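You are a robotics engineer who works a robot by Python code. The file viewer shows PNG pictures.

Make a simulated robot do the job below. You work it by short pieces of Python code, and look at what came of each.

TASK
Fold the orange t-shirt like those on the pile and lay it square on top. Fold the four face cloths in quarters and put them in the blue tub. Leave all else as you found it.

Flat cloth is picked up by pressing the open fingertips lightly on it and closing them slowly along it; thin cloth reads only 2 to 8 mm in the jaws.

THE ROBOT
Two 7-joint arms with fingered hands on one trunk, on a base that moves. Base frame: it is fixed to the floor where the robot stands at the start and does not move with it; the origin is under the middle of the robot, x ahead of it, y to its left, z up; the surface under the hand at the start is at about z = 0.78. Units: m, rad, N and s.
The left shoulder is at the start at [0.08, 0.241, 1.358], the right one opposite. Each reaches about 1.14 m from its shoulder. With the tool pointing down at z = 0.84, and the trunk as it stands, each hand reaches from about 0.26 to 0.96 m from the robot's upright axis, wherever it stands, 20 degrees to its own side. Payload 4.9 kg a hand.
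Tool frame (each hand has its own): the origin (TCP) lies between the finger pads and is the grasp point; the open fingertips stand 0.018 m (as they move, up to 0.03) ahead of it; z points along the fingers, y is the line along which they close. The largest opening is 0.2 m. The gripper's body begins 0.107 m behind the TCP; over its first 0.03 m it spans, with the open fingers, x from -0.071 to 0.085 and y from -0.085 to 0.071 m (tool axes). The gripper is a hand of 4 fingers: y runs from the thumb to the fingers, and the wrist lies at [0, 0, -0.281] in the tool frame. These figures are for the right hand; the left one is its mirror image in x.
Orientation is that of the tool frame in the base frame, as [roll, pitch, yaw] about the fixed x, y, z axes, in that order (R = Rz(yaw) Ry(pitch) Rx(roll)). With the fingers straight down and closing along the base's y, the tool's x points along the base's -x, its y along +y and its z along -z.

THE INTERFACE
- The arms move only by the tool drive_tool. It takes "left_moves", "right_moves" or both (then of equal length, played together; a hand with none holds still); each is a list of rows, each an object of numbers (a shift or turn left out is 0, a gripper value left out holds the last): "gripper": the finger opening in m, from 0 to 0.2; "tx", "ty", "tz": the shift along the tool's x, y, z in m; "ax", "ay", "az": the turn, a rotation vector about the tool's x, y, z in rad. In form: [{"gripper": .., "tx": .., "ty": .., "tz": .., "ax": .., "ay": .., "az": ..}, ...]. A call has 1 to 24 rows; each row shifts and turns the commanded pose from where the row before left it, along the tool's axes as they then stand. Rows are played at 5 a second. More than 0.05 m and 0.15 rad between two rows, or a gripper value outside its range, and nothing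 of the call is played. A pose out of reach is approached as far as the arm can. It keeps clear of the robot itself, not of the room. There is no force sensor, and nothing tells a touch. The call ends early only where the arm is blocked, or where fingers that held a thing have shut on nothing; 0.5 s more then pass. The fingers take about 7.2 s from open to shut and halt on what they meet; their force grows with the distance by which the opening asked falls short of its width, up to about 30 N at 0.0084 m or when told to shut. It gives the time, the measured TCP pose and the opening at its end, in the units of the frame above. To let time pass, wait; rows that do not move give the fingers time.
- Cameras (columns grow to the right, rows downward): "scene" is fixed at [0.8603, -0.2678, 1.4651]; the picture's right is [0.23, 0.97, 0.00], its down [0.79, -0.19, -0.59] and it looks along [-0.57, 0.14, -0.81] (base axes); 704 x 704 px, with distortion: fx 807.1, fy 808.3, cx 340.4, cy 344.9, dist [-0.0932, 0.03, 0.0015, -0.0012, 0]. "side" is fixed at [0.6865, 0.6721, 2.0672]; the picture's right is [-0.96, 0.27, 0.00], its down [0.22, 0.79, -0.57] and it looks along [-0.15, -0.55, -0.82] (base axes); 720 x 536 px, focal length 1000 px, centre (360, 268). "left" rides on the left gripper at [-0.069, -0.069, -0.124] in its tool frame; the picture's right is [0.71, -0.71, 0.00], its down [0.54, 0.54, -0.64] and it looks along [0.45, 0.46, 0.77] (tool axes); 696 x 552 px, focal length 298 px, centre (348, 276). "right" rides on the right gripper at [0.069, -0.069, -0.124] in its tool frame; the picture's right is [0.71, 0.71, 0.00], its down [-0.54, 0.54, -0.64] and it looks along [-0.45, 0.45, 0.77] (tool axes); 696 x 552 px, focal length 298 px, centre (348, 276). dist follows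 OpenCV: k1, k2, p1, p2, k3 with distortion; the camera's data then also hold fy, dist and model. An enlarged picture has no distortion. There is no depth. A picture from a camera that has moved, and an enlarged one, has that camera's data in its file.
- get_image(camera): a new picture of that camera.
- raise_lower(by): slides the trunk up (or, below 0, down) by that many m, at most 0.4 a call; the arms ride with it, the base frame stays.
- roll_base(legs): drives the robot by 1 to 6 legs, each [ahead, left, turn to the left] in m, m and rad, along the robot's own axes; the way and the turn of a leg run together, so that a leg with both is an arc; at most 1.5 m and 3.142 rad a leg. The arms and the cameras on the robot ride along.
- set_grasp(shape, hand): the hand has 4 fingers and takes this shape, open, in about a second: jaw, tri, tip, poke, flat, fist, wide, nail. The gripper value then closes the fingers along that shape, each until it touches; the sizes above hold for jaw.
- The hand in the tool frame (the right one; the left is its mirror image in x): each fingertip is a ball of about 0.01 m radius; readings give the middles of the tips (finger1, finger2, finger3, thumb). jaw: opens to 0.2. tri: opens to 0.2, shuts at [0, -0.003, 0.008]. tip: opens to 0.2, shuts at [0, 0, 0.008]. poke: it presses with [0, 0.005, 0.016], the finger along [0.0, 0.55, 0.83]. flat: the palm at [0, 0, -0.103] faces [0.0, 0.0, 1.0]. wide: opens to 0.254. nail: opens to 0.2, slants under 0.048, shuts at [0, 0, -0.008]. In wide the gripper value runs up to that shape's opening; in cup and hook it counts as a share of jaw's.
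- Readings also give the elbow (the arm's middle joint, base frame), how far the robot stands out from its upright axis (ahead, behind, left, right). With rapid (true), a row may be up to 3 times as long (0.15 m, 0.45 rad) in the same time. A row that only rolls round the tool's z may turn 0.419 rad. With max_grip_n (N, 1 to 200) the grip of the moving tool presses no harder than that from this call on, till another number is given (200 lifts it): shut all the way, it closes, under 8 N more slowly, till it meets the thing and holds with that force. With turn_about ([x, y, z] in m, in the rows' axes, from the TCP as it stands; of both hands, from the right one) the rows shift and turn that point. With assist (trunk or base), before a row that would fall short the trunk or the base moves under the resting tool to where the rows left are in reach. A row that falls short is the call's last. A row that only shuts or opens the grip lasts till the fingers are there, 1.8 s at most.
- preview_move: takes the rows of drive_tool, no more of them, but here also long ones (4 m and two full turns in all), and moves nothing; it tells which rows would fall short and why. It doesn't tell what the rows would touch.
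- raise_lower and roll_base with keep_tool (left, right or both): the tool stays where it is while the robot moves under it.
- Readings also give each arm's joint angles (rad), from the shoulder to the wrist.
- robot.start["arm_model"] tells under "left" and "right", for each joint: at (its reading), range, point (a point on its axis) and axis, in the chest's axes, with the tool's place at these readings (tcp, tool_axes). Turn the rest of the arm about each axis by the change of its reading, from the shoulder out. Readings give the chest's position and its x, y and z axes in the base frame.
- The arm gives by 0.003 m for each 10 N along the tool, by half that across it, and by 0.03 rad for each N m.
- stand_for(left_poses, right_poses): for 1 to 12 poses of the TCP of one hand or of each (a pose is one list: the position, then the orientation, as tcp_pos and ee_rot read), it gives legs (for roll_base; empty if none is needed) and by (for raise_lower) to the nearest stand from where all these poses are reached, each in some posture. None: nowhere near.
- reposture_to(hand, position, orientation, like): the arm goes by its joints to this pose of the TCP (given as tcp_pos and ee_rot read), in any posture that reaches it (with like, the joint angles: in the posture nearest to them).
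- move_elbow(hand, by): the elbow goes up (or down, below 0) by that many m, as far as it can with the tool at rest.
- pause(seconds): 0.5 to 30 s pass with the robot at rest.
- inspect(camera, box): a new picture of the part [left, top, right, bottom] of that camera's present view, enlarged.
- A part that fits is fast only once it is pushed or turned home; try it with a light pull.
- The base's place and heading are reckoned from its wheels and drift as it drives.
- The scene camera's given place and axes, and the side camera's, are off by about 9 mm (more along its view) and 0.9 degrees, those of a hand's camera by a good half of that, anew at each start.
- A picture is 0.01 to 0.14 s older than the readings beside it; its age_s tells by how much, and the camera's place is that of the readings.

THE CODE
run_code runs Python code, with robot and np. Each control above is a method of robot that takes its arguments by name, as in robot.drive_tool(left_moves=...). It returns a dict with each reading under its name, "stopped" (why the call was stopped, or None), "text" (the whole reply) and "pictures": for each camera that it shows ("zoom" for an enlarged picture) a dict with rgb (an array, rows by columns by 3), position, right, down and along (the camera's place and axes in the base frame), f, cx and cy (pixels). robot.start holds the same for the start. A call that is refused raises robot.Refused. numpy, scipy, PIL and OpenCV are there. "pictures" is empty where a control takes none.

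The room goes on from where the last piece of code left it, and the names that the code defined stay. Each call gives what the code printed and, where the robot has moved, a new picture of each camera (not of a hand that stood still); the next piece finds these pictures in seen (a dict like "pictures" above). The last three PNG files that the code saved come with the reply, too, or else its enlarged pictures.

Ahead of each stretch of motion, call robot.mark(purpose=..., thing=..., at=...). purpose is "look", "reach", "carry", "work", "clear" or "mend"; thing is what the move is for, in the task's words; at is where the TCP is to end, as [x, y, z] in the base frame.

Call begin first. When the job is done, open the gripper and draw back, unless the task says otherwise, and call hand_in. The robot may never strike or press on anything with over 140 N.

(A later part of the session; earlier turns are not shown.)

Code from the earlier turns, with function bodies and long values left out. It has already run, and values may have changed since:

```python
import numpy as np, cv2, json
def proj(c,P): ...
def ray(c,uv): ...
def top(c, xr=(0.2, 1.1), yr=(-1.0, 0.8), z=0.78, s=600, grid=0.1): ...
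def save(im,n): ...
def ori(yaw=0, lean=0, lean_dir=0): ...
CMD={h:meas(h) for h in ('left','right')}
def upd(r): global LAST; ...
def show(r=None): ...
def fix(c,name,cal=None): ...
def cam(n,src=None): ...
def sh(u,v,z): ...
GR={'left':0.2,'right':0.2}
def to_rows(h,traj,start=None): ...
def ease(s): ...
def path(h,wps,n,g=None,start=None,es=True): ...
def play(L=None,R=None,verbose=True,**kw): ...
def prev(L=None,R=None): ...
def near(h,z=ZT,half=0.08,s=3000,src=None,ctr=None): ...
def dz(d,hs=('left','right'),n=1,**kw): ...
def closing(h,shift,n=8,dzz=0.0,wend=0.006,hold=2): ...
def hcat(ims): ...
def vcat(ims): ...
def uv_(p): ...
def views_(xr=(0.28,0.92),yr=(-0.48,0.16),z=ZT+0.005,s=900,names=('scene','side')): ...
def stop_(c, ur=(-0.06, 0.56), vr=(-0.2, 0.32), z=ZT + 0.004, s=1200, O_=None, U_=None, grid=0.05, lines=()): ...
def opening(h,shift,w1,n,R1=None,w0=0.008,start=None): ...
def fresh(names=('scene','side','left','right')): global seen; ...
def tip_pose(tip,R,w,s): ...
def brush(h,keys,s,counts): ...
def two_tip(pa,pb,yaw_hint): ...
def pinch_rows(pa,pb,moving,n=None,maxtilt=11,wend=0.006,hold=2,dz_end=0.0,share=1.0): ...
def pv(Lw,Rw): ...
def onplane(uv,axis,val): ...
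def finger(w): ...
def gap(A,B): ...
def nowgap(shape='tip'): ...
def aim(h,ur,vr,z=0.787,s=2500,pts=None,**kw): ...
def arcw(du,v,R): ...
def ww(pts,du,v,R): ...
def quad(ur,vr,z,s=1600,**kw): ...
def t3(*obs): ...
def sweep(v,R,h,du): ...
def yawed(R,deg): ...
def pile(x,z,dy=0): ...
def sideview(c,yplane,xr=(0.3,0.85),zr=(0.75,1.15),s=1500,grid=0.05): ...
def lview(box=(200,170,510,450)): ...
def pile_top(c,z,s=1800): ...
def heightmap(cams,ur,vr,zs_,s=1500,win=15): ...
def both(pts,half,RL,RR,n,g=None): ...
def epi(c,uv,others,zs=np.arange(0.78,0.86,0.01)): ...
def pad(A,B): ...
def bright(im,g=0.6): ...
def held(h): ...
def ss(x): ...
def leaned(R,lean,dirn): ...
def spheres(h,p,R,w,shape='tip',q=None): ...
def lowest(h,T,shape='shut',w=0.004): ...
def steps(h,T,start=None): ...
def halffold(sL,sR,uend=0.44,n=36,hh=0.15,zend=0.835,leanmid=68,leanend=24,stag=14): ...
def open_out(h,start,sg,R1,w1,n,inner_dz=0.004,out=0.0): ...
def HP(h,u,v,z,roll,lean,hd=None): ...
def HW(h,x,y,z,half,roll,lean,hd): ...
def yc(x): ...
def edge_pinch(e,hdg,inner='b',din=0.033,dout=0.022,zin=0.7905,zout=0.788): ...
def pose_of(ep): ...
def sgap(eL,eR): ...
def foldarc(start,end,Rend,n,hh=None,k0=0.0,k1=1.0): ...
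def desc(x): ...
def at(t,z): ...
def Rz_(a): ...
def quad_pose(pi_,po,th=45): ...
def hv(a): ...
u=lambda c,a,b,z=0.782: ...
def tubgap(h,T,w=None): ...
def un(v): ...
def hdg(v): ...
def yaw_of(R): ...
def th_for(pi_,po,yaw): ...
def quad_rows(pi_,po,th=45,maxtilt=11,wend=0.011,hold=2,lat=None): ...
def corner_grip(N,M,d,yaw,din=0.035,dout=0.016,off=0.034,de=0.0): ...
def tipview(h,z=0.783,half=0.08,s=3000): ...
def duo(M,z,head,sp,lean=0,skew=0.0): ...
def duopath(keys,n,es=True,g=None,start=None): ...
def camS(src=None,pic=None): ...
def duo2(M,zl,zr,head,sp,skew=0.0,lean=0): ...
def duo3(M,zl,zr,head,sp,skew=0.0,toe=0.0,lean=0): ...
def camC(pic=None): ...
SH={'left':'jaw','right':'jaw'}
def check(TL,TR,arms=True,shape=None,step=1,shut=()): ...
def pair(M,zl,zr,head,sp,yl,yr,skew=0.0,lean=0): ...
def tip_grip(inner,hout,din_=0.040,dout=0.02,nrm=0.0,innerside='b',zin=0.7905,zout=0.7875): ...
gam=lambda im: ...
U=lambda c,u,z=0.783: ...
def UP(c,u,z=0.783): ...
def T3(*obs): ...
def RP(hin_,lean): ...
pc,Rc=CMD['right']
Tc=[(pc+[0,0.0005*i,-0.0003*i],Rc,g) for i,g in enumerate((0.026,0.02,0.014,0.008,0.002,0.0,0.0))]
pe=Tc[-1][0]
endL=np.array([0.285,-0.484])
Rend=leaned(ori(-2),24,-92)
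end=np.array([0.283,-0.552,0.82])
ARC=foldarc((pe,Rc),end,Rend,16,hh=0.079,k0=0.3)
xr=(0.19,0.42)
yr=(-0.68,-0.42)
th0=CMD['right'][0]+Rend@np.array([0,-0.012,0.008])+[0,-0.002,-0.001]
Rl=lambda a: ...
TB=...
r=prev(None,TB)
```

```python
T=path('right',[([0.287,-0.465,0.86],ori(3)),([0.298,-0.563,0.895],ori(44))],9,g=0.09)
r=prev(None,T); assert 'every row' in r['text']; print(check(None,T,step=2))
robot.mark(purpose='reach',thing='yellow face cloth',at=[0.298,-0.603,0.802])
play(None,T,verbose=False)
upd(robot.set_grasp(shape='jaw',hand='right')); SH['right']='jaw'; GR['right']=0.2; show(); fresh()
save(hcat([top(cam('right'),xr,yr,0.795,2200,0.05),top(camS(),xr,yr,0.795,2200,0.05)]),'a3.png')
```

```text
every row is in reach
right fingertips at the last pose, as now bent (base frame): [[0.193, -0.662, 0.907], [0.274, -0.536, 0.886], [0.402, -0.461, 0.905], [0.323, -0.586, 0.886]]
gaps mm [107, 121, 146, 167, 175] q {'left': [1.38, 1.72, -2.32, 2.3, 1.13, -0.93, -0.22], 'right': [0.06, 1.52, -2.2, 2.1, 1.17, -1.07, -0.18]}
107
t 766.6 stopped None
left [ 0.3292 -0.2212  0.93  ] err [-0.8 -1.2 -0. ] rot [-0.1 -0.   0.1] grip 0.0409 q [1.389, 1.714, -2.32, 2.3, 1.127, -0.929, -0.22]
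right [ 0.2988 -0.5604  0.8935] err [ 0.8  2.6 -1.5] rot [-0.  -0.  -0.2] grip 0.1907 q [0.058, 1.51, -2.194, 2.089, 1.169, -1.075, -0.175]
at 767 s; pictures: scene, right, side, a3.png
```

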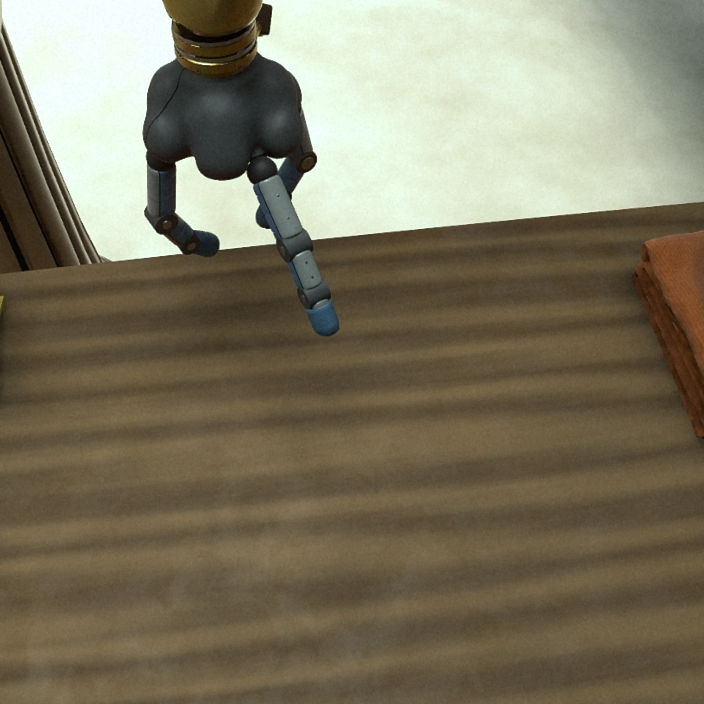

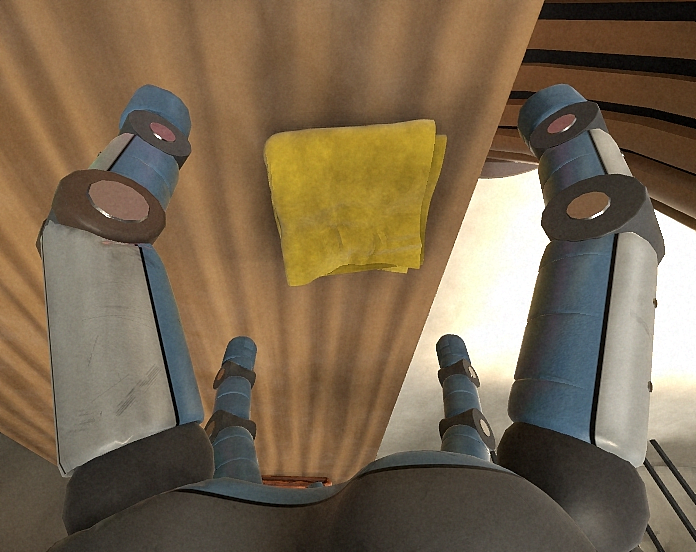

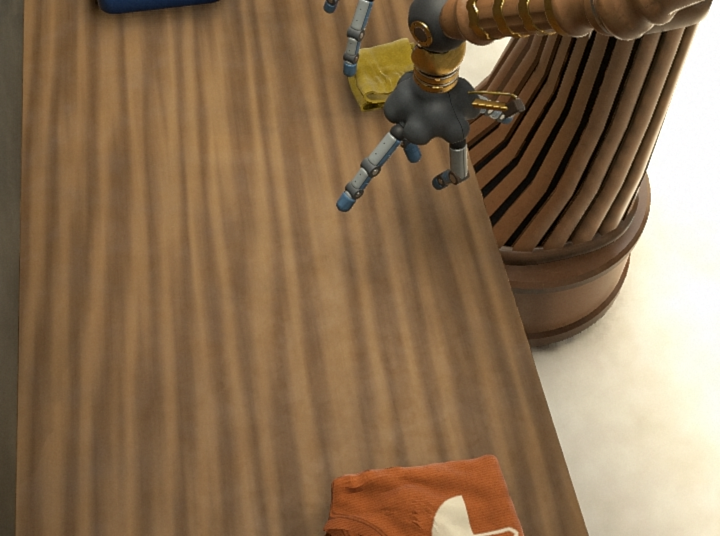

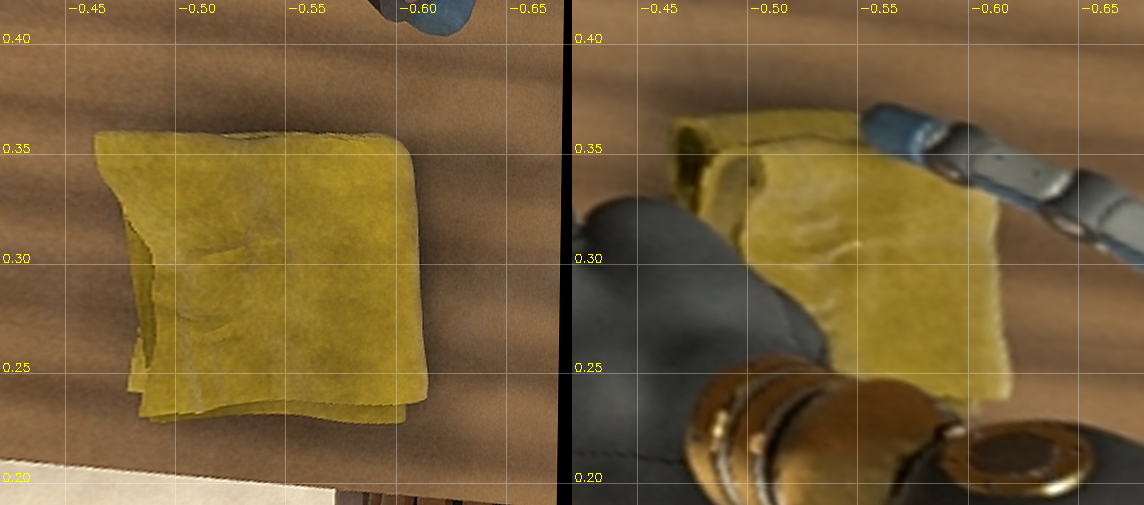

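```python
e=np.array([0.294,-0.6145]); hin=92
pi_=np.r_[e+0.045*hv(hin),0.7995]; po=np.r_[e-0.019*hv(hin),0.7875]
th=th_for(pi_,po,45); p,R,w=quad_pose(pi_,po,th); print(th,p,yaw_of(R),w)
n=int(np.ceil((0.2-w)/0.0055))
TA=path('right',[(p+[0,0.008,0.05],R),(p+[0,0,0.022],R)],n,g=w)
r=prev(None,TA); assert 'every row' in r['text']; print(lowest('right',TA,'jaw',0.2)[::4])
play(None,TA); fresh()
save(tipview('right',0.795,0.09),'a1.png')
```

```text
135 [ 0.2936 -0.603   0.8014] 47.494901790103796 0.07208691546577063
every row is in reach
right fingertips at the last pose, as now bent (base frame): [[0.219, -0.679, 0.8], [0.214, -0.526, 0.828], [0.37, -0.52, 0.829], [0.374, -0.673, 0.8]]
[0.875, 0.866, 0.852, 0.835, 0.819, 0.806]
t 772.0 stopped None
left [ 0.3292 -0.2213  0.93  ] err [-0.8 -1.3 -0. ] rot [-0.1 -0.   0.1] grip 0.0409 q [1.389, 1.714, -2.321, 2.299, 1.126, -0.929, -0.22]
right [ 0.2938 -0.601   0.8217] err [ 0.2  2.  -1.7] rot [-0.3 -0.2 -0.3] grip 0.071 q [0.241, 1.391, -2.354, 2.108, 0.819, -0.89, -0.194]
right tips [[0.0448, -0.0003, 0.0079], [-0.0003, 0.0465, 0.0085], [-0.0442, 0.0003, 0.007], [0.0001, -0.0447, 0.0084]]
at 772 s; pictures: scene, right, side, a1.png
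```

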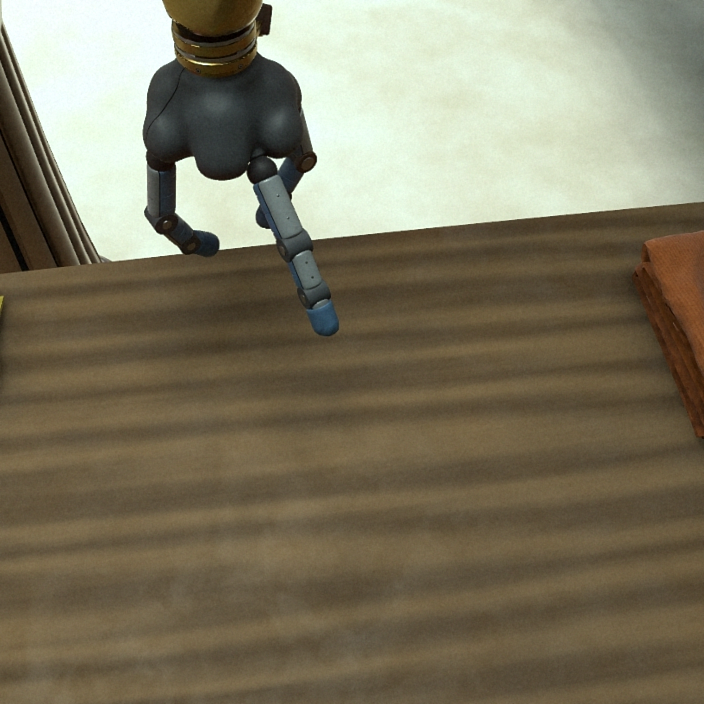

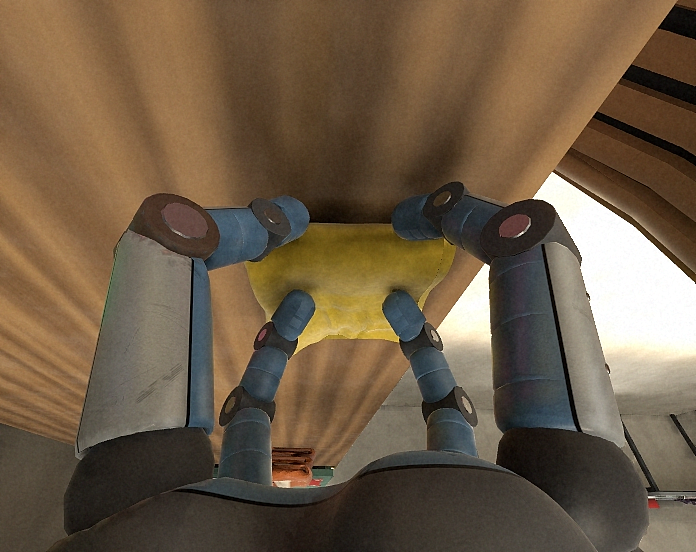

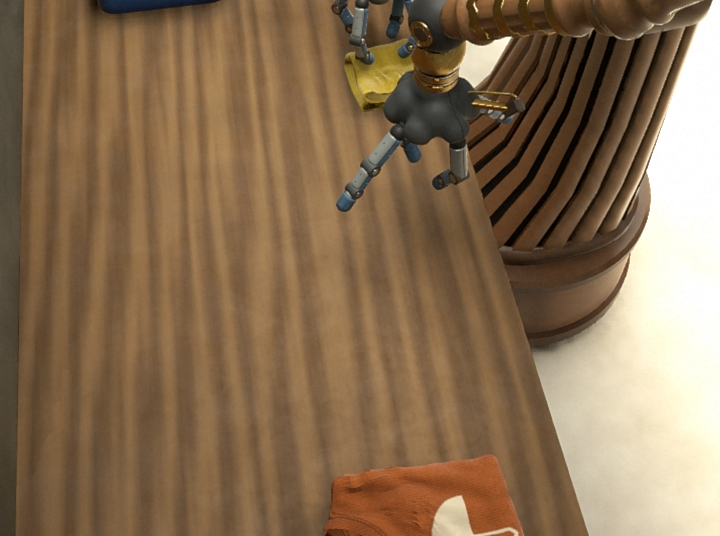

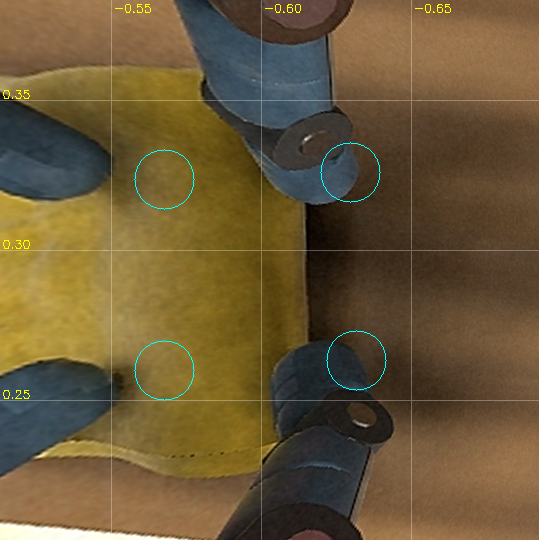

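```python
pi_=pi_+[0,-0.002,0]; po=po+[0,-0.002,0]; p,R,w=quad_pose(pi_,po,th)
T1=path('right',[(p,R)],3); T2=quad_rows(pi_,po,th,maxtilt=20)
pe,Re,_=T2[-1]
T3_=path('right',[(pe+[0.0,0.01,0.04],Re),(pe+[0.03,-0.01,0.135],Re)],7,start=(pe,Re))
r=prev(None,T1+T2+T3_); assert 'every row' in r['text']
play(None,T1+T2,verbose=False)
robot.mark(purpose='carry',thing='yellow face cloth',at=[0.637,-1.0,0.88])
play(None,T3_); fresh()
save(robot.inspect(camera='side',box=[300,0,440,120])['pictures']['zoom']['rgb'],'a1.png')
```

```text
every row is in reach
right fingertips at the last pose, as now bent (base frame): [[0.292, -0.621, 0.914], [0.29, -0.56, 0.936], [0.354, -0.559, 0.936], [0.356, -0.619, 0.914]]
t 777.8 stopped None
left [ 0.3291 -0.2214  0.9302] err [-0.9 -1.4  0.2] rot [-0.1 -0.   0.1] grip 0.0409 q [1.389, 1.714, -2.32, 2.3, 1.127, -0.929, -0.22]
right [ 0.3232 -0.5928  0.9325] err [ 0.3  1.8 -1.3] rot [-0.2 -0.2 -0.4] grip 0.0301 q [0.377, 1.574, -2.248, 2.272, 0.883, -0.764, -0.232]
right tips [[0.0167, -0.0023, 0.0044], [0.0001, 0.0203, 0.0064], [-0.0191, -0.0016, 0.0048], [-0.0005, -0.0218, 0.0061]]
at 779 s; pictures: scene, right, side, a1.png
```

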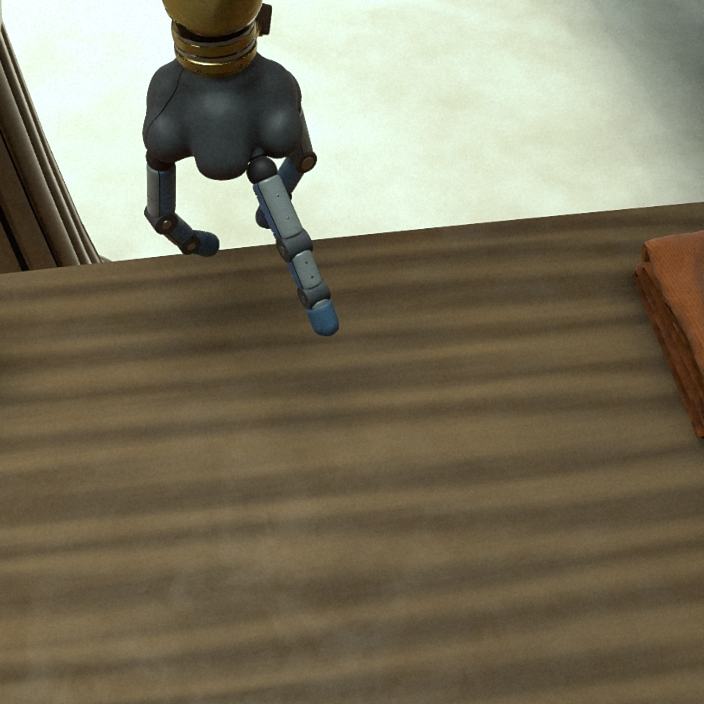

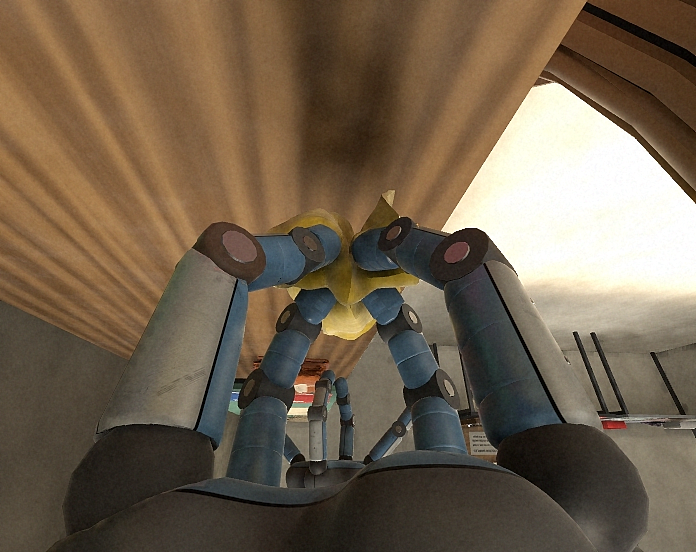

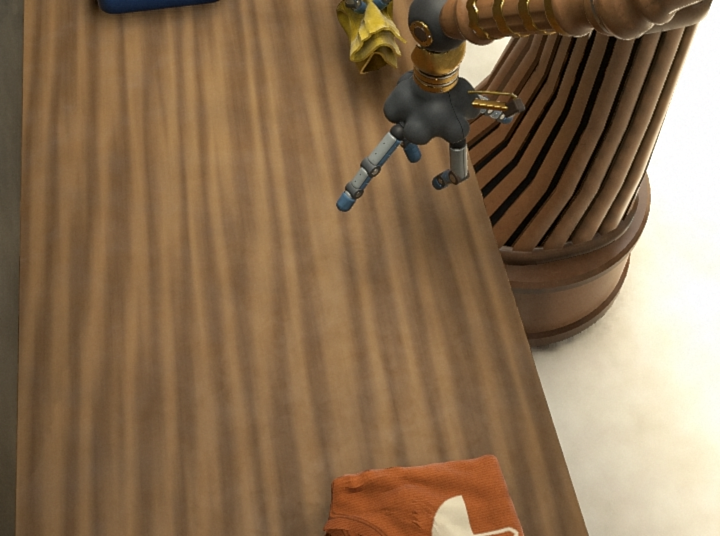

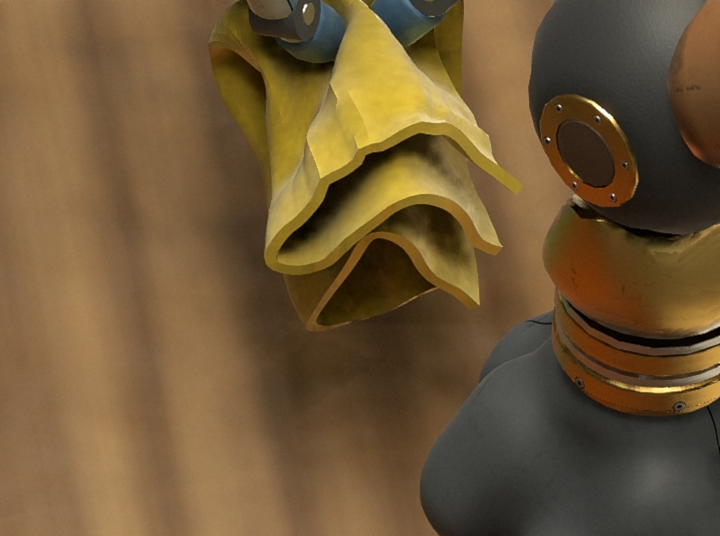

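```python
HI=85.5
TC=path('right',[([0.43,-0.70,1.01],RP(90,23)),([0.58,-0.85,1.03],RP(87,28)),([0.64,-0.925,0.995],RP(HI,32))],17)
r=prev(None,TC); assert 'every row' in r['text']; print(tubgap('right',TC,0.03)[-6:])
play(None,TC); fresh()
save(gam(seen['right']['rgb']),'a1.png')
```

```text
every row is in reach
right fingertips at the last pose, as now bent (base frame): [[0.628, -0.931, 0.984], [0.626, -0.906, 0.997], [0.655, -0.91, 0.997], [0.654, -0.934, 0.981]]
[123, 125, 124, 122, 121, 121]
t 783.2 stopped None
left [ 0.3293 -0.2223  0.9302] err [-0.7 -2.3  0.2] rot [ 0.  -0.1  0.1] grip 0.0409 q [1.389, 1.714, -2.32, 2.3, 1.126, -0.929, -0.22]
right [ 0.6395 -0.9244  0.9933] err [-0.5  0.6 -1.7] rot [ 0.1  0.2 -0.1] grip 0.0257 q [1.012, 1.517, -1.976, 1.564, 2.091, -0.888, -2.004]
right tips [[0.0172, -0.0008, 0.0053], [0.0011, 0.0208, 0.0074], [-0.0199, 0.0, 0.0077], [0.0001, -0.0206, 0.0069]]
at 784 s; pictures: scene, right, side, a1.png
```

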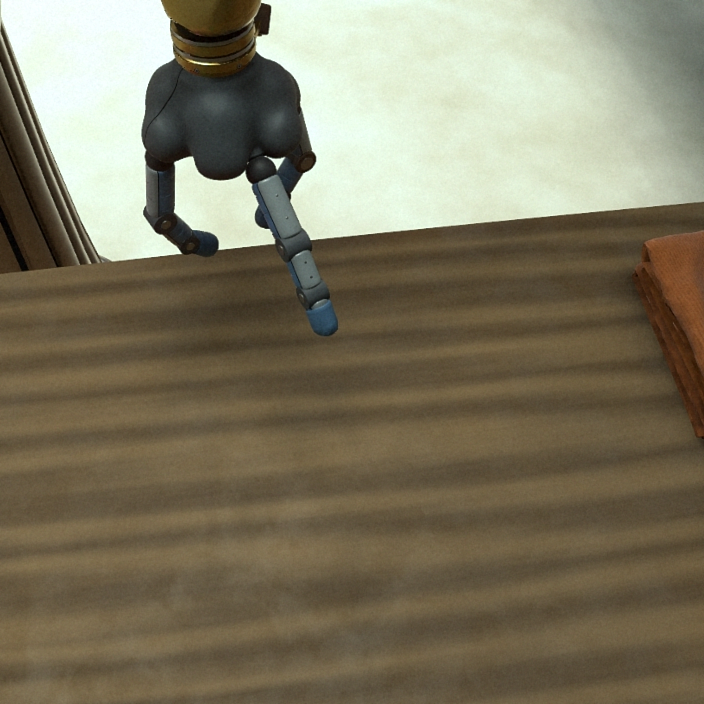

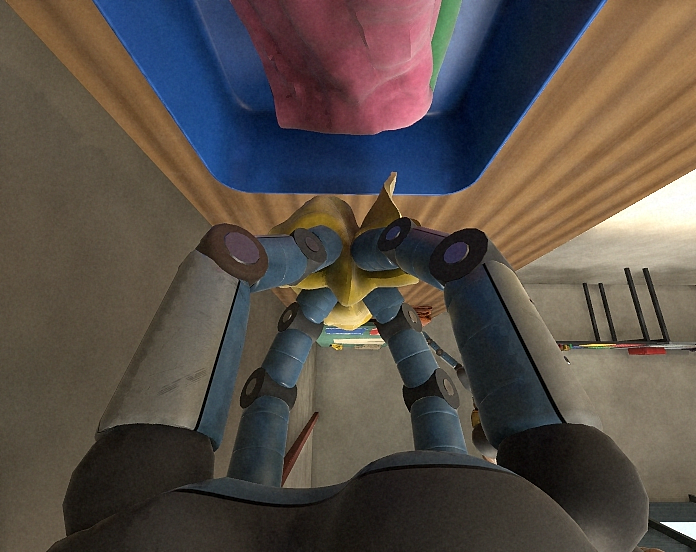

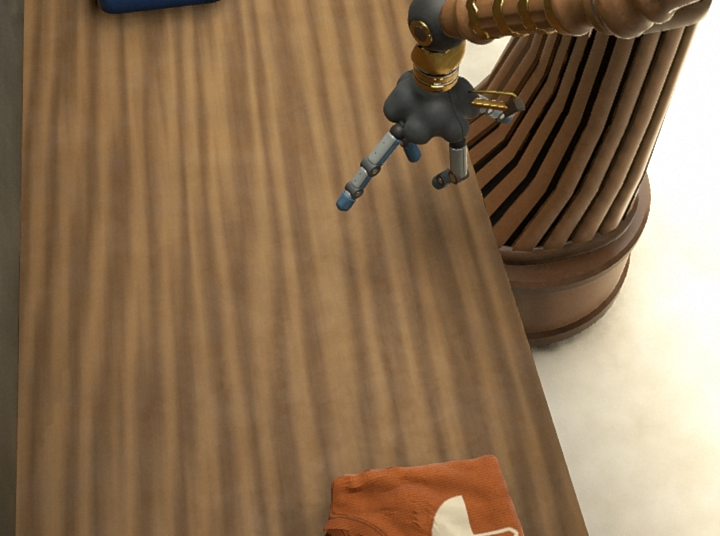

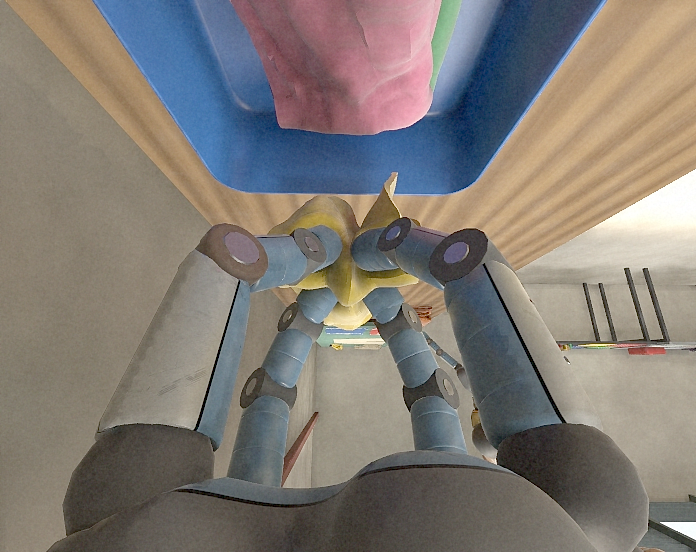

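```python
c=cam('right'); print(c['position'])
C0=np.array([0.6275,-0.8075,1.078])
for z_ in (0.83,0.84,0.85,0.86,0.87):
    old=[(C0+(np.array([*q,0.85])-C0)*(z_-C0[2])/(0.85-C0[2]))[:2].round(3).tolist() for q in ((0.697,-0.872),(0.64,-0.879),(0.585,-0.893))]
    print(z_,[UP(c,u,z_)[:2].round(3).tolist() for u in ((279,126),(365,135),(426,112))],old)
for z_ in (0.89,0.90,0.91,0.92): 
    q=UP(c,(393,173),z_); print(q,np.linalg.norm(q-CMD['right'][0]).round(3))
```

```text
[ 0.6278 -1.0795  1.0427]
0.83 [[0.708, -0.865], [0.629, -0.848], [0.576, -0.871]] [[0.703, -0.878], [0.641, -0.885], [0.581, -0.901]]
0.84 [[0.704, -0.875], [0.629, -0.859], [0.578, -0.881]] [[0.7, -0.875], [0.641, -0.882], [0.583, -0.897]]
0.85 [[0.7, -0.885], [0.629, -0.87], [0.581, -0.891]] [[0.697, -0.872], [0.64, -0.879], [0.585, -0.893]]
0.86 [[0.696, -0.895], [0.629, -0.881], [0.583, -0.901]] [[0.694, -0.869], [0.639, -0.876], [0.587, -0.889]]
0.87 [[0.693, -0.905], [0.629, -0.892], [0.586, -0.911]] [[0.691, -0.866], [0.639, -0.873], [0.589, -0.886]]
[ 0.6066 -0.8707  0.89  ] 0.123
[ 0.608  -0.8843  0.9   ] 0.108
[ 0.6094 -0.898   0.91  ] 0.094
[ 0.6108 -0.9117  0.92  ] 0.082
at 784 s; pictures: none, as the robot has not moved
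```

```python
TD=path('right',[([0.64,-0.938,0.95],RP(HI,31)),([0.639,-0.968,0.908],RP(HI,22)),([0.637,-0.993,0.879],RP(HI,11))],11)
r=prev(None,TD); assert 'every row' in r['text']; print(tubgap('right',TD,0.03))
play(None,TD); fresh()
save(gam(seen['right']['rgb']),'a1.png')
save(gam(top(cam('right'),(0.48,0.80),(-1.15,-0.78),0.855,1800,0.05)),'a3.png')
```

```text
every row is in reach
right fingertips at the last pose, as now bent (base frame): [[0.625, -1.002, 0.871], [0.623, -0.975, 0.874], [0.652, -0.977, 0.874], [0.65, -1.005, 0.869]]
[115, 106, 97, 86, 77, 69, 58, 49, 43, 39, 37]
t 786.5 stopped None
left [ 0.3291 -0.2219  0.9303] err [-0.9 -1.9  0.3] rot [ 0.  -0.1  0.1] grip 0.0409 q [1.389, 1.716, -2.32, 2.302, 1.127, -0.929, -0.22]
right [ 0.6373 -0.9922  0.8779] err [ 0.3  0.8 -1.1] rot [ 0.3 -0.1 -0.1] grip 0.0239 q [0.853, 1.552, -2.222, 1.47, 1.833, -0.803, -1.799]
right tips [[0.0167, -0.0024, 0.0063], [0.0011, 0.0208, 0.0074], [-0.0199, 0.0, 0.0077], [-0.0009, -0.0208, 0.008]]
at 787 s; pictures: scene, right, side, a1.png, a3.png
```

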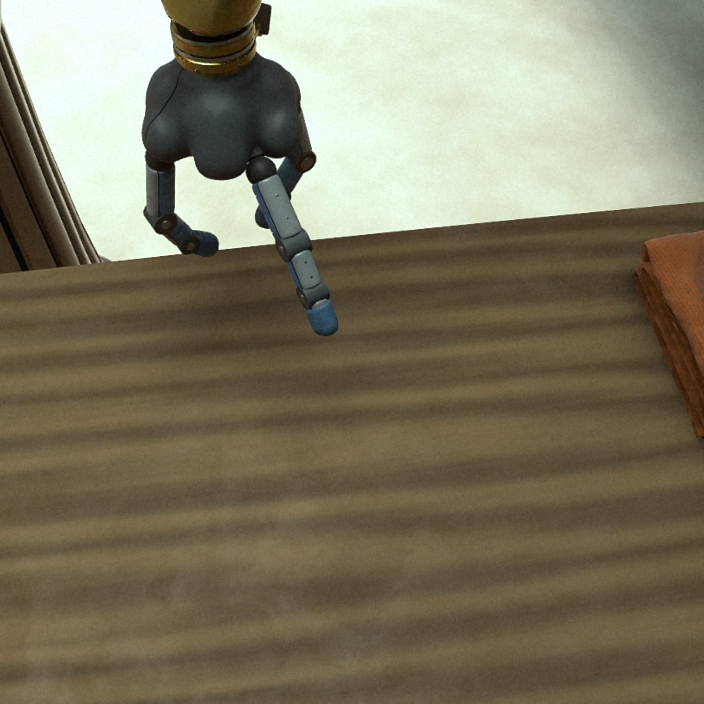

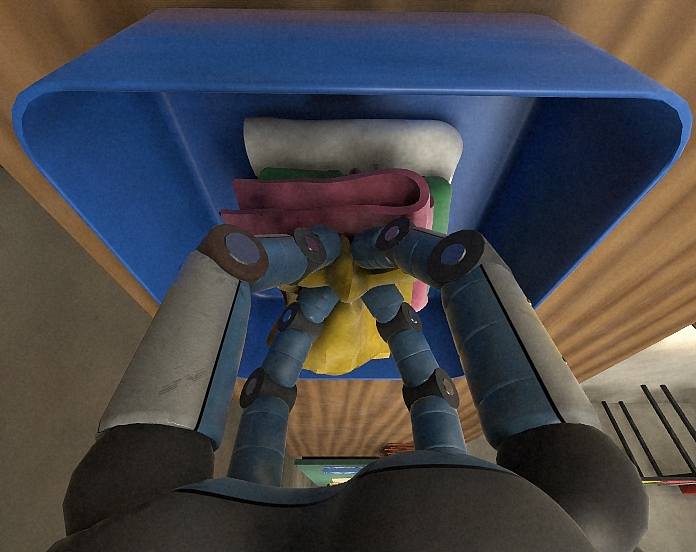

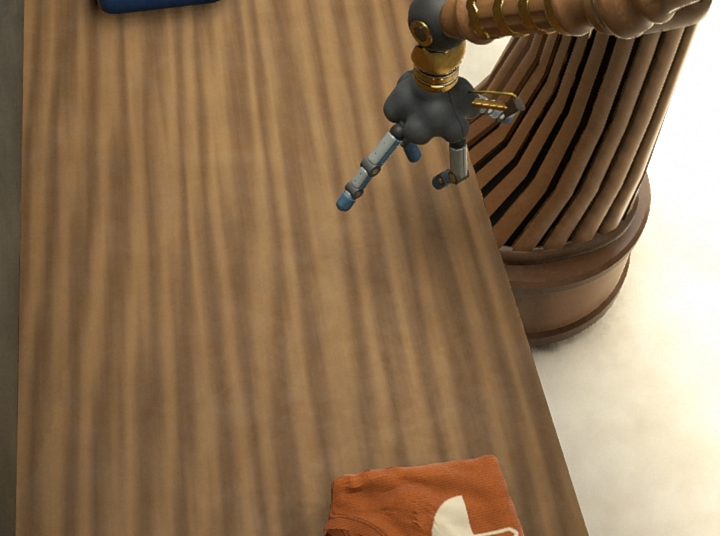

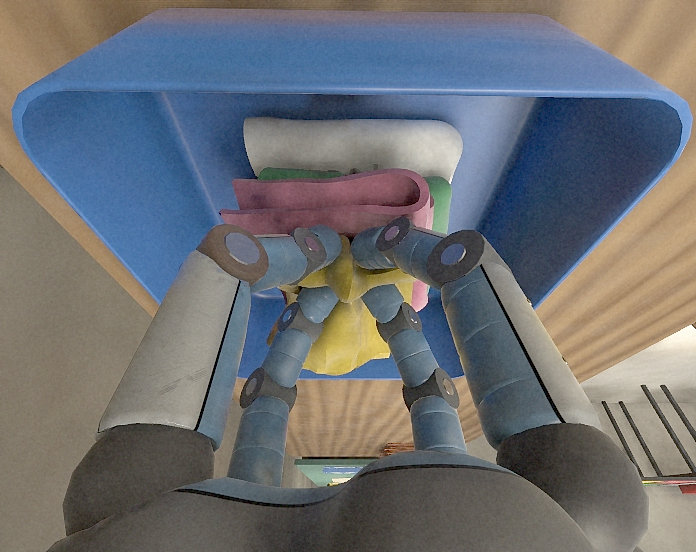

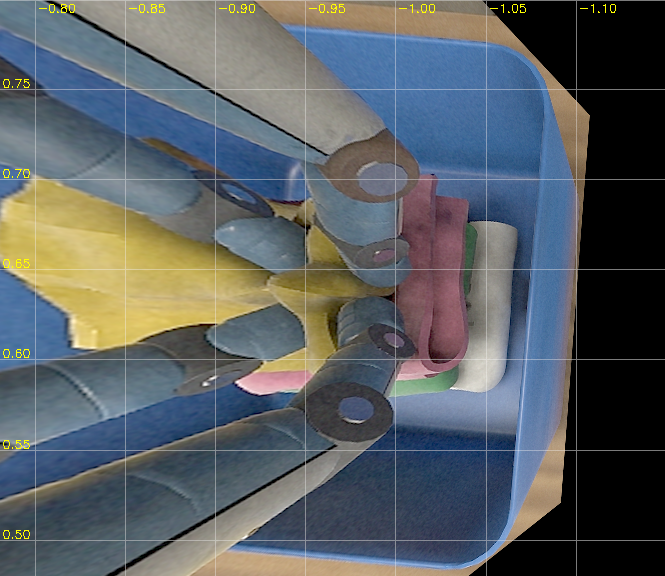

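```python
TD=path('right',[([0.637,-1.001,0.866],RP(HI,6))],3)
O=opening('right',[0,-0.002,0.012],0.058,7,w0=0.02,R1=RP(HI,1),start=(TD[-1][0],TD[-1][1]))
Uu=path('right',[([0.637,-1.003,0.92],RP(HI,0)),([0.63,-1.003,0.975],RP(HI,0))],6,start=(O[-1][0],O[-1][1]))
Uu=[(p_,R_,None if i<2 else 0.058+0.0055*(i-1)) for i,(p_,R_,_) in enumerate(Uu)]
r=prev(None,TD+O+Uu); assert 'every row' in r['text']; print(tubgap('right',TD+O+Uu,0.025))
play(None,TD,verbose=False)
robot.mark(purpose='clear',thing='yellow face cloth',at=[0.63,-1.003,0.975])
play(None,O+Uu); fresh()
save(gam(robot.inspect(camera='right',box=[200,90,500,370])['pictures']['zoom']['rgb']),'a1.png')
save(gam(top(cam('right'),(0.48,0.80),(-1.15,-0.78),0.865,1800,0.05)),'a3.png')
```

```text
every row is in reach
right fingertips at the last pose, as now bent (base frame): [[0.618, -1.014, 0.968], [0.615, -0.986, 0.967], [0.645, -0.988, 0.967], [0.643, -1.017, 0.966]]
[36, 32, 29, 31, 31, 31, 31, 31, 31, 31, 35, 44, 51, 64, 77, 85]
t 795.1 stopped None
left [ 0.3293 -0.2219  0.9304] err [-0.7 -1.9  0.4] rot [ 0.  -0.1  0.1] grip 0.0409 q [1.389, 1.717, -2.32, 2.302, 1.129, -0.927, -0.22]
right [ 0.6299 -1.0015  0.9733] err [-0.1  1.5 -1.7] rot [ 0.1 -0.1 -0.1] grip 0.0797 q [0.873, 1.679, -2.103, 1.642, 1.651, -1.03, -1.553]
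right tips [[0.0501, -0.0001, 0.0081], [-0.0004, 0.0488, 0.0082], [-0.0501, -0.0001, 0.0076], [-0.0002, -0.0485, 0.0078]]
at 795 s; pictures: scene, right, side, a1.png, a3.png
```

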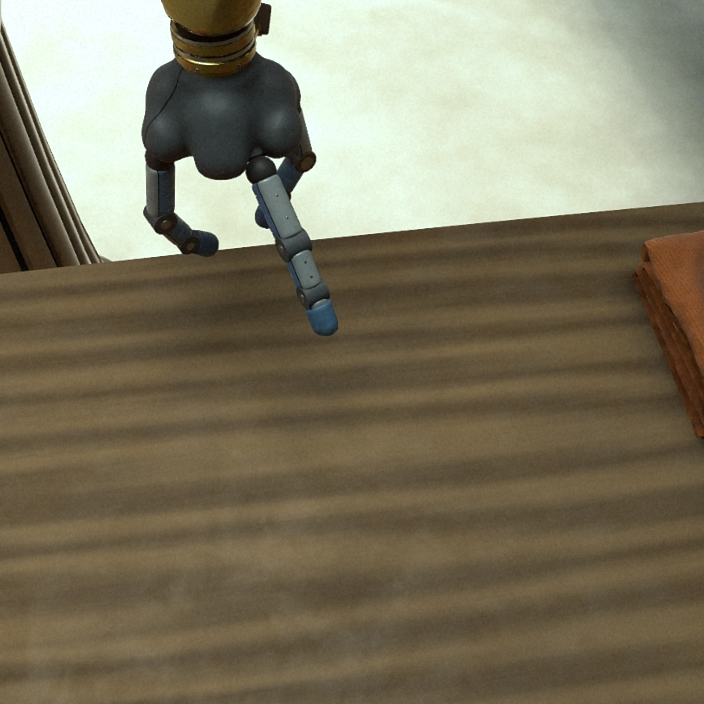

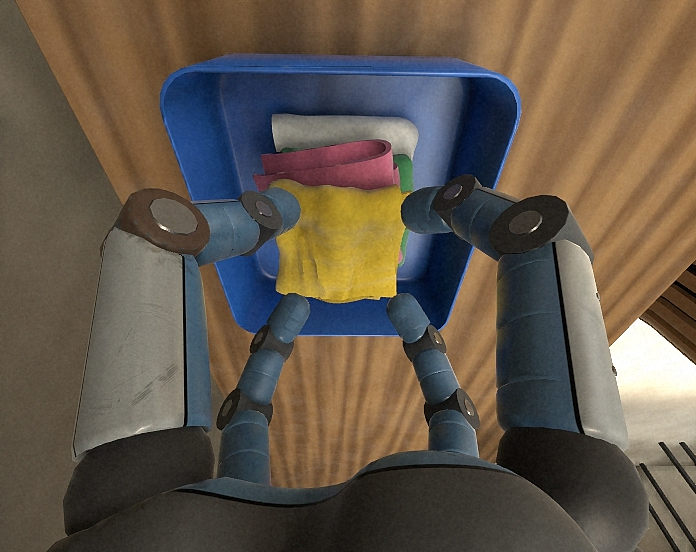

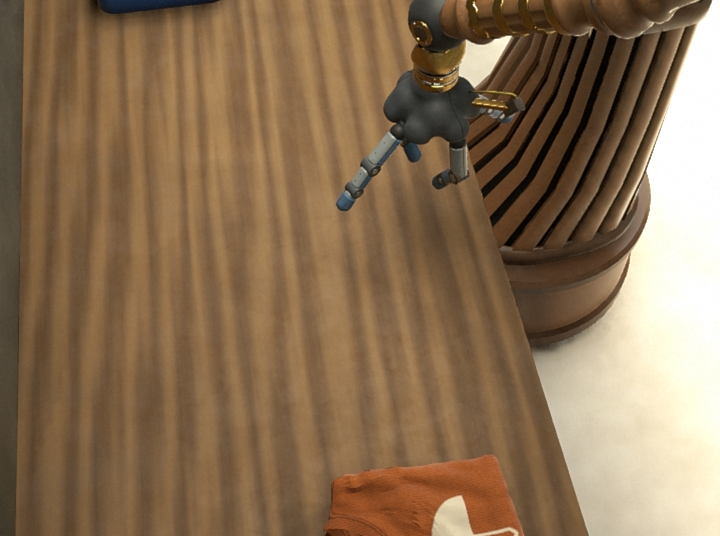

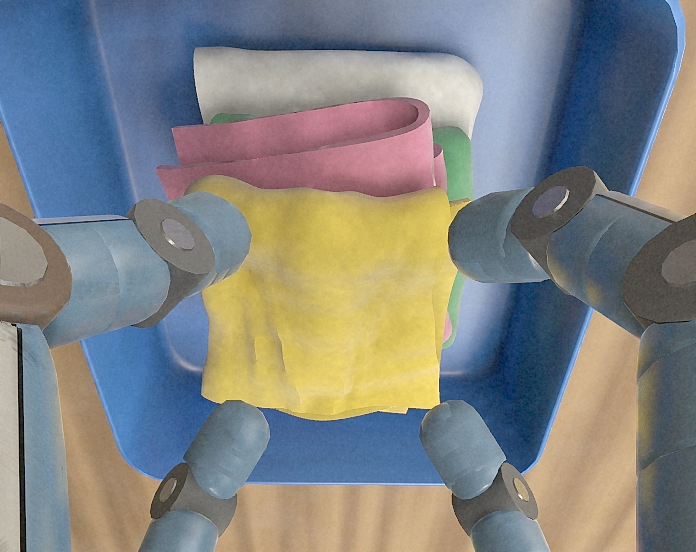

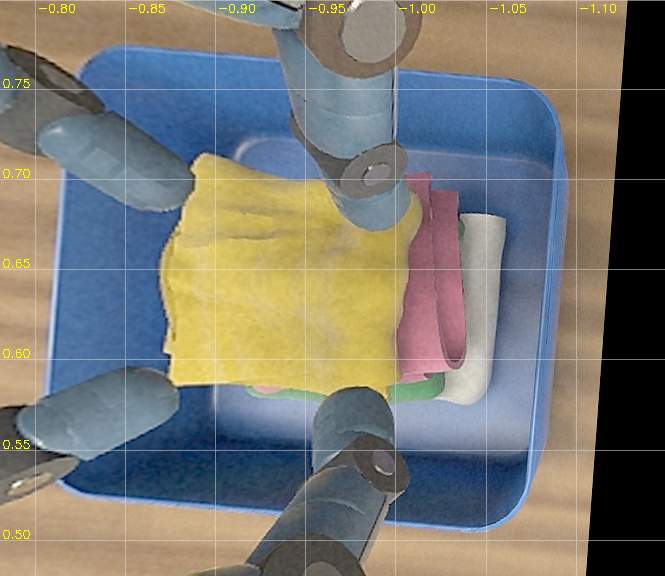

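```python
T=path('right',[([0.54,-0.93,1.0],ori(-20)),([0.43,-0.84,1.0],ori(-78))],18,g=0.17)
print(max(np.linalg.norm([r['ax'],r['ay'],r['az']]) for r in to_rows('right',T)))
r=prev(None,T); assert 'every row' in r['text']; print(check(None,T,step=4)); print(min(tubgap('right',T,0.08)))
robot.mark(purpose='clear',thing='blue tub',at=[0.43,-0.84,1.0])
play(None,T); fresh()
uv=proj(cam('right'),np.array([0.64,-0.95,0.85])); u,v=int(uv[0]),int(uv[1])
zr=fix(robot.inspect(camera='right',box=[u-95,v-75,u+95,v+75])['pictures']['zoom'],'right'); save(gam(zr['rgb']),'a1.png')
save(robot.inspect(camera='side',box=[300,420,540,536])['pictures']['zoom']['rgb'],'a2.png')
```

```text
0.14894553647420744
every row is in reach
right fingertips at the last pose, as now bent (base frame): [[0.42, -0.789, 0.99], [0.478, -0.828, 0.991], [0.44, -0.887, 0.991], [0.382, -0.848, 0.99]]
gaps mm [352, 352, 352, 352, 352, 352] q {'left': [1.38, 1.72, -2.32, 2.3, 1.14, -0.93, -0.22], 'right': [0.85, 1.69, -2.06, 2.26, 1.34, -1.12, 1.22]}
352
86
t 799.2 stopped None
left [ 0.329  -0.222   0.9303] err [-1.  -2.   0.3] rot [ 0.  -0.1  0.1] grip 0.0409 q [1.388, 1.714, -2.321, 2.299, 1.126, -0.927, -0.218]
right [ 0.4296 -0.8375  0.9978] err [-0.4  2.5 -2.2] rot [-0.1 -0.1 -0.2] grip 0.1708 q [0.808, 1.745, -2.11, 2.258, 1.349, -1.047, 1.262]
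right tips [[0.0948, 0.0003, 0.0101], [0.0006, 0.0955, 0.0088], [-0.0948, 0.0001, 0.0096], [-0.0007, -0.0954, 0.0079]]
at 799 s; pictures: scene, right, side, a1.png, a2.png
```

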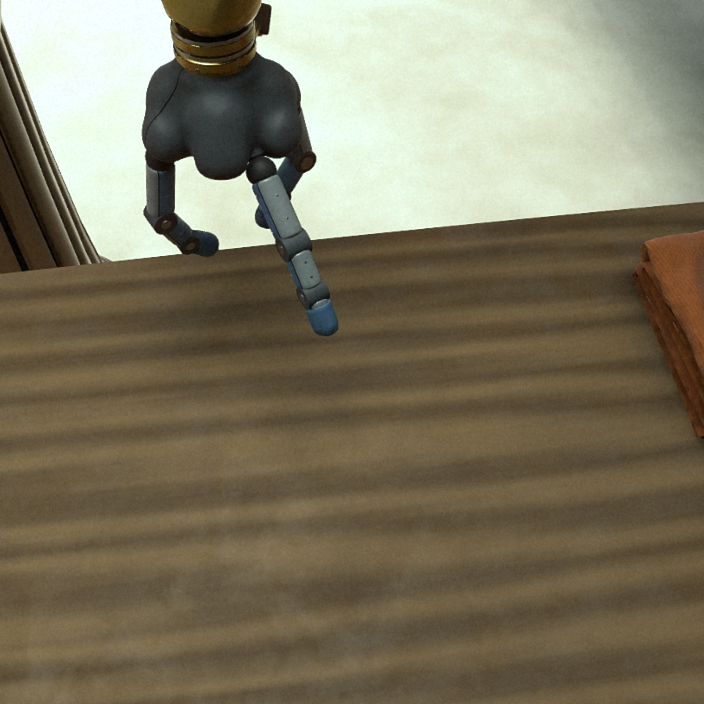

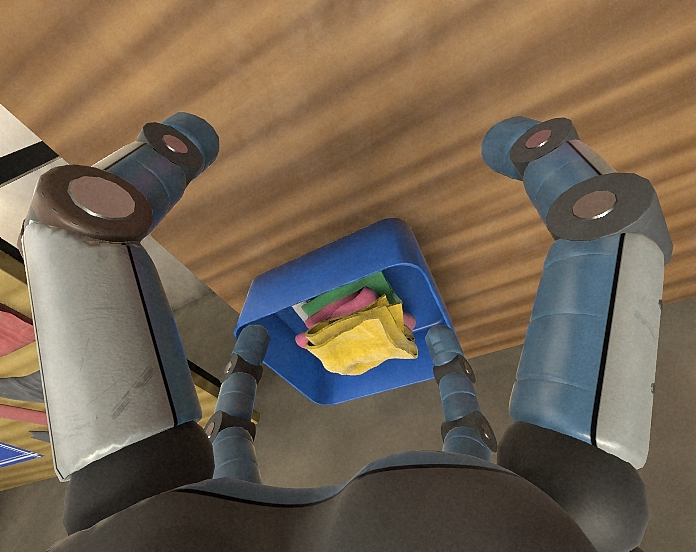

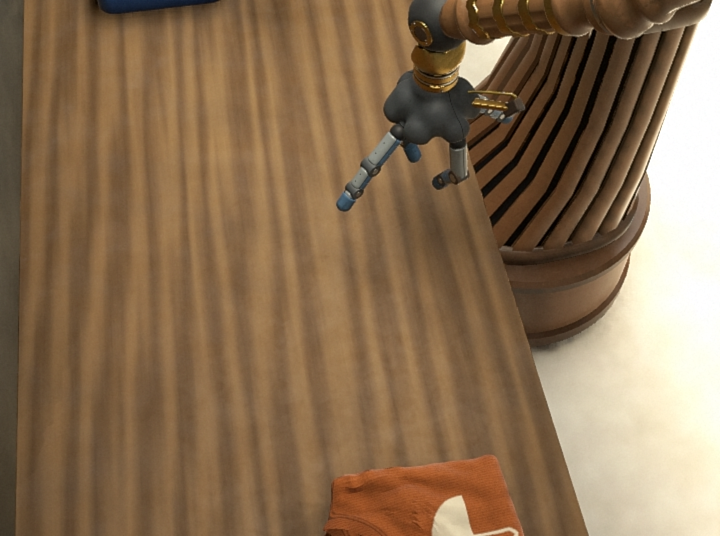

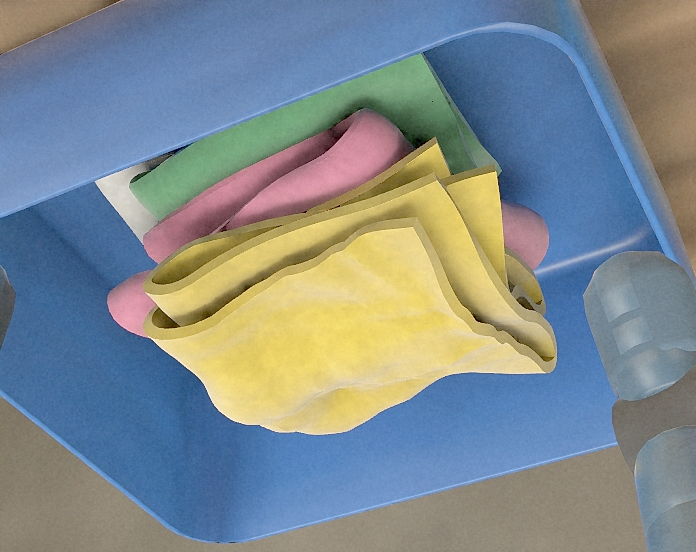

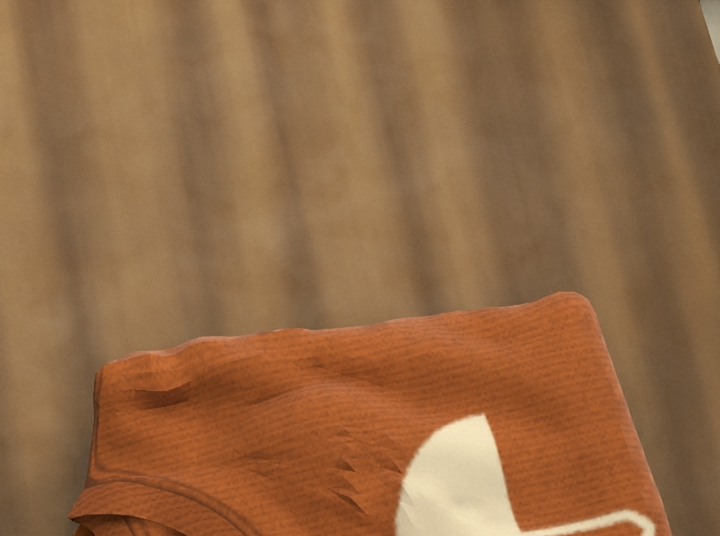

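```python
Rprev=RP(HI,0); C1=np.array([0.6299,-1.0015,0.9733])+Rprev@np.array([0.069,-0.069,-0.124]); print(C1)
def cross(old,uv):
    a=np.array([*old,0.865])-C1; b=ray(zr,np.array(uv,float)); A=np.stack([a,-b],1); t=np.linalg.lstsq(A,zr['position']-C1,rcond=None)[0]
    p1=C1+t[0]*a; p2=zr['position']+t[1]*b; return ((p1+p2)/2).round(3),round(float(np.linalg.norm(p1-p2)),4)
print('top corner',cross((0.5855,-0.877),(416,221)))
print('tube end',cross((0.712,-0.893),(553,368)))
print('spine far',cross((0.695,-1.008),(240,425)))
print('spine near',cross((0.586,-0.998),(146,328)))
print('pink tube end',cross((0.598,-1.032),(112,303)))
for u in ((437,139),(497,169),(440,181),(416,221)): print([UP(zr,u,z_).round(3).tolist() for z_ in (0.85,0.865,0.88)])
for u in ((500,22),(200,145),(640,180),(240,541),(30,410)): print('rim',UP(zr,u,0.88))
save(robot.inspect(camera='scene',box=[600,200,704,460])['pictures']['zoom']['rgb'],'a2.png')
```

```text
[ 0.6222 -1.0988  1.0973]
top corner (array([ 0.589, -0.895,  0.884]), 0.0002)
tube end (array([ 0.71 , -0.898,  0.87 ]), 0.0001)
spine far (array([ 0.683, -1.02 ,  0.876]), 0.0211)
spine near (array([ 0.588, -1.006,  0.882]), 0.0009)
pink tube end (array([ 0.596, -1.031,  0.857]), 0.0032)
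[[0.59, -0.884, 0.85], [0.576, -0.878, 0.865], [0.563, -0.873, 0.88]]
[[0.615, -0.873, 0.85], [0.6, -0.868, 0.865], [0.585, -0.863, 0.88]]
[[0.61, -0.893, 0.85], [0.595, -0.887, 0.865], [0.58, -0.881, 0.88]]
[[0.624, -0.911, 0.85], [0.608, -0.904, 0.865], [0.593, -0.896, 0.88]]
rim [ 0.5314 -0.836   0.88  ]
rim [ 0.5249 -0.9358  0.88  ]
rim [ 0.6143 -0.8266  0.88  ]
rim [ 0.7451 -1.0738  0.88  ]
rim [ 0.6084 -1.081   0.88  ]
at 799 s; pictures: a2.png
```

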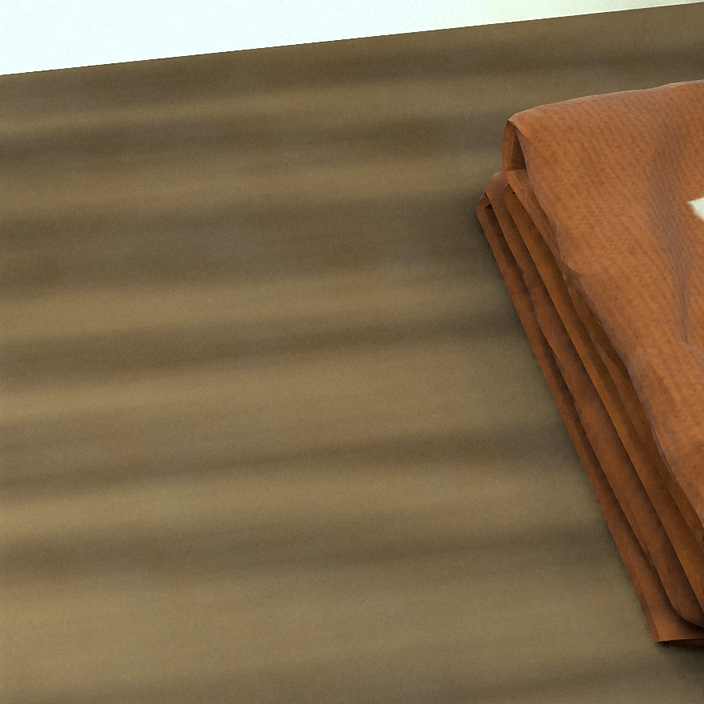

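```python
T=path('left',[([0.31,-0.23,0.99],CMD['left'][1])],10,g=0.095)
r=prev(T); assert 'every row' in r['text']
robot.mark(purpose='clear',thing='yellow face cloth',at=[0.31,-0.23,0.99])
play(T); fresh()
save(gam(robot.inspect(camera='right',box=[u_-95 for u_ in (int(uv[0]),)]+[int(uv[1])-75,int(uv[0])+95,int(uv[1])+75])['pictures']['zoom']['rgb']),'a1.png')
```

```text
every row is in reach
left fingertips at the last pose, as now bent (base frame): [[0.172, -0.282, 1.003], [0.319, -0.26, 0.982], [0.446, -0.181, 1.004], [0.299, -0.204, 0.982]]
t 801.6 stopped None
left [ 0.3093 -0.2314  0.9898] err [-0.7 -1.4 -0.2] rot [ 0.  -0.1  0.2] grip 0.0955 q [1.442, 1.822, -2.239, 2.426, 1.203, -0.948, -0.208]
right [ 0.4297 -0.8381  0.9981] err [-0.3  1.9 -1.9] rot [-0.1 -0.1 -0. ] grip 0.1708 q [0.81, 1.745, -2.11, 2.258, 1.351, -1.047, 1.257]
left tips [[-0.1467, -0.0002, -0.0128], [-0.0007, 0.0571, 0.008], [0.1459, 0.0001, -0.014], [-0.0002, -0.0562, 0.0075]]
at 802 s; pictures: scene, left, side, a1.png
```

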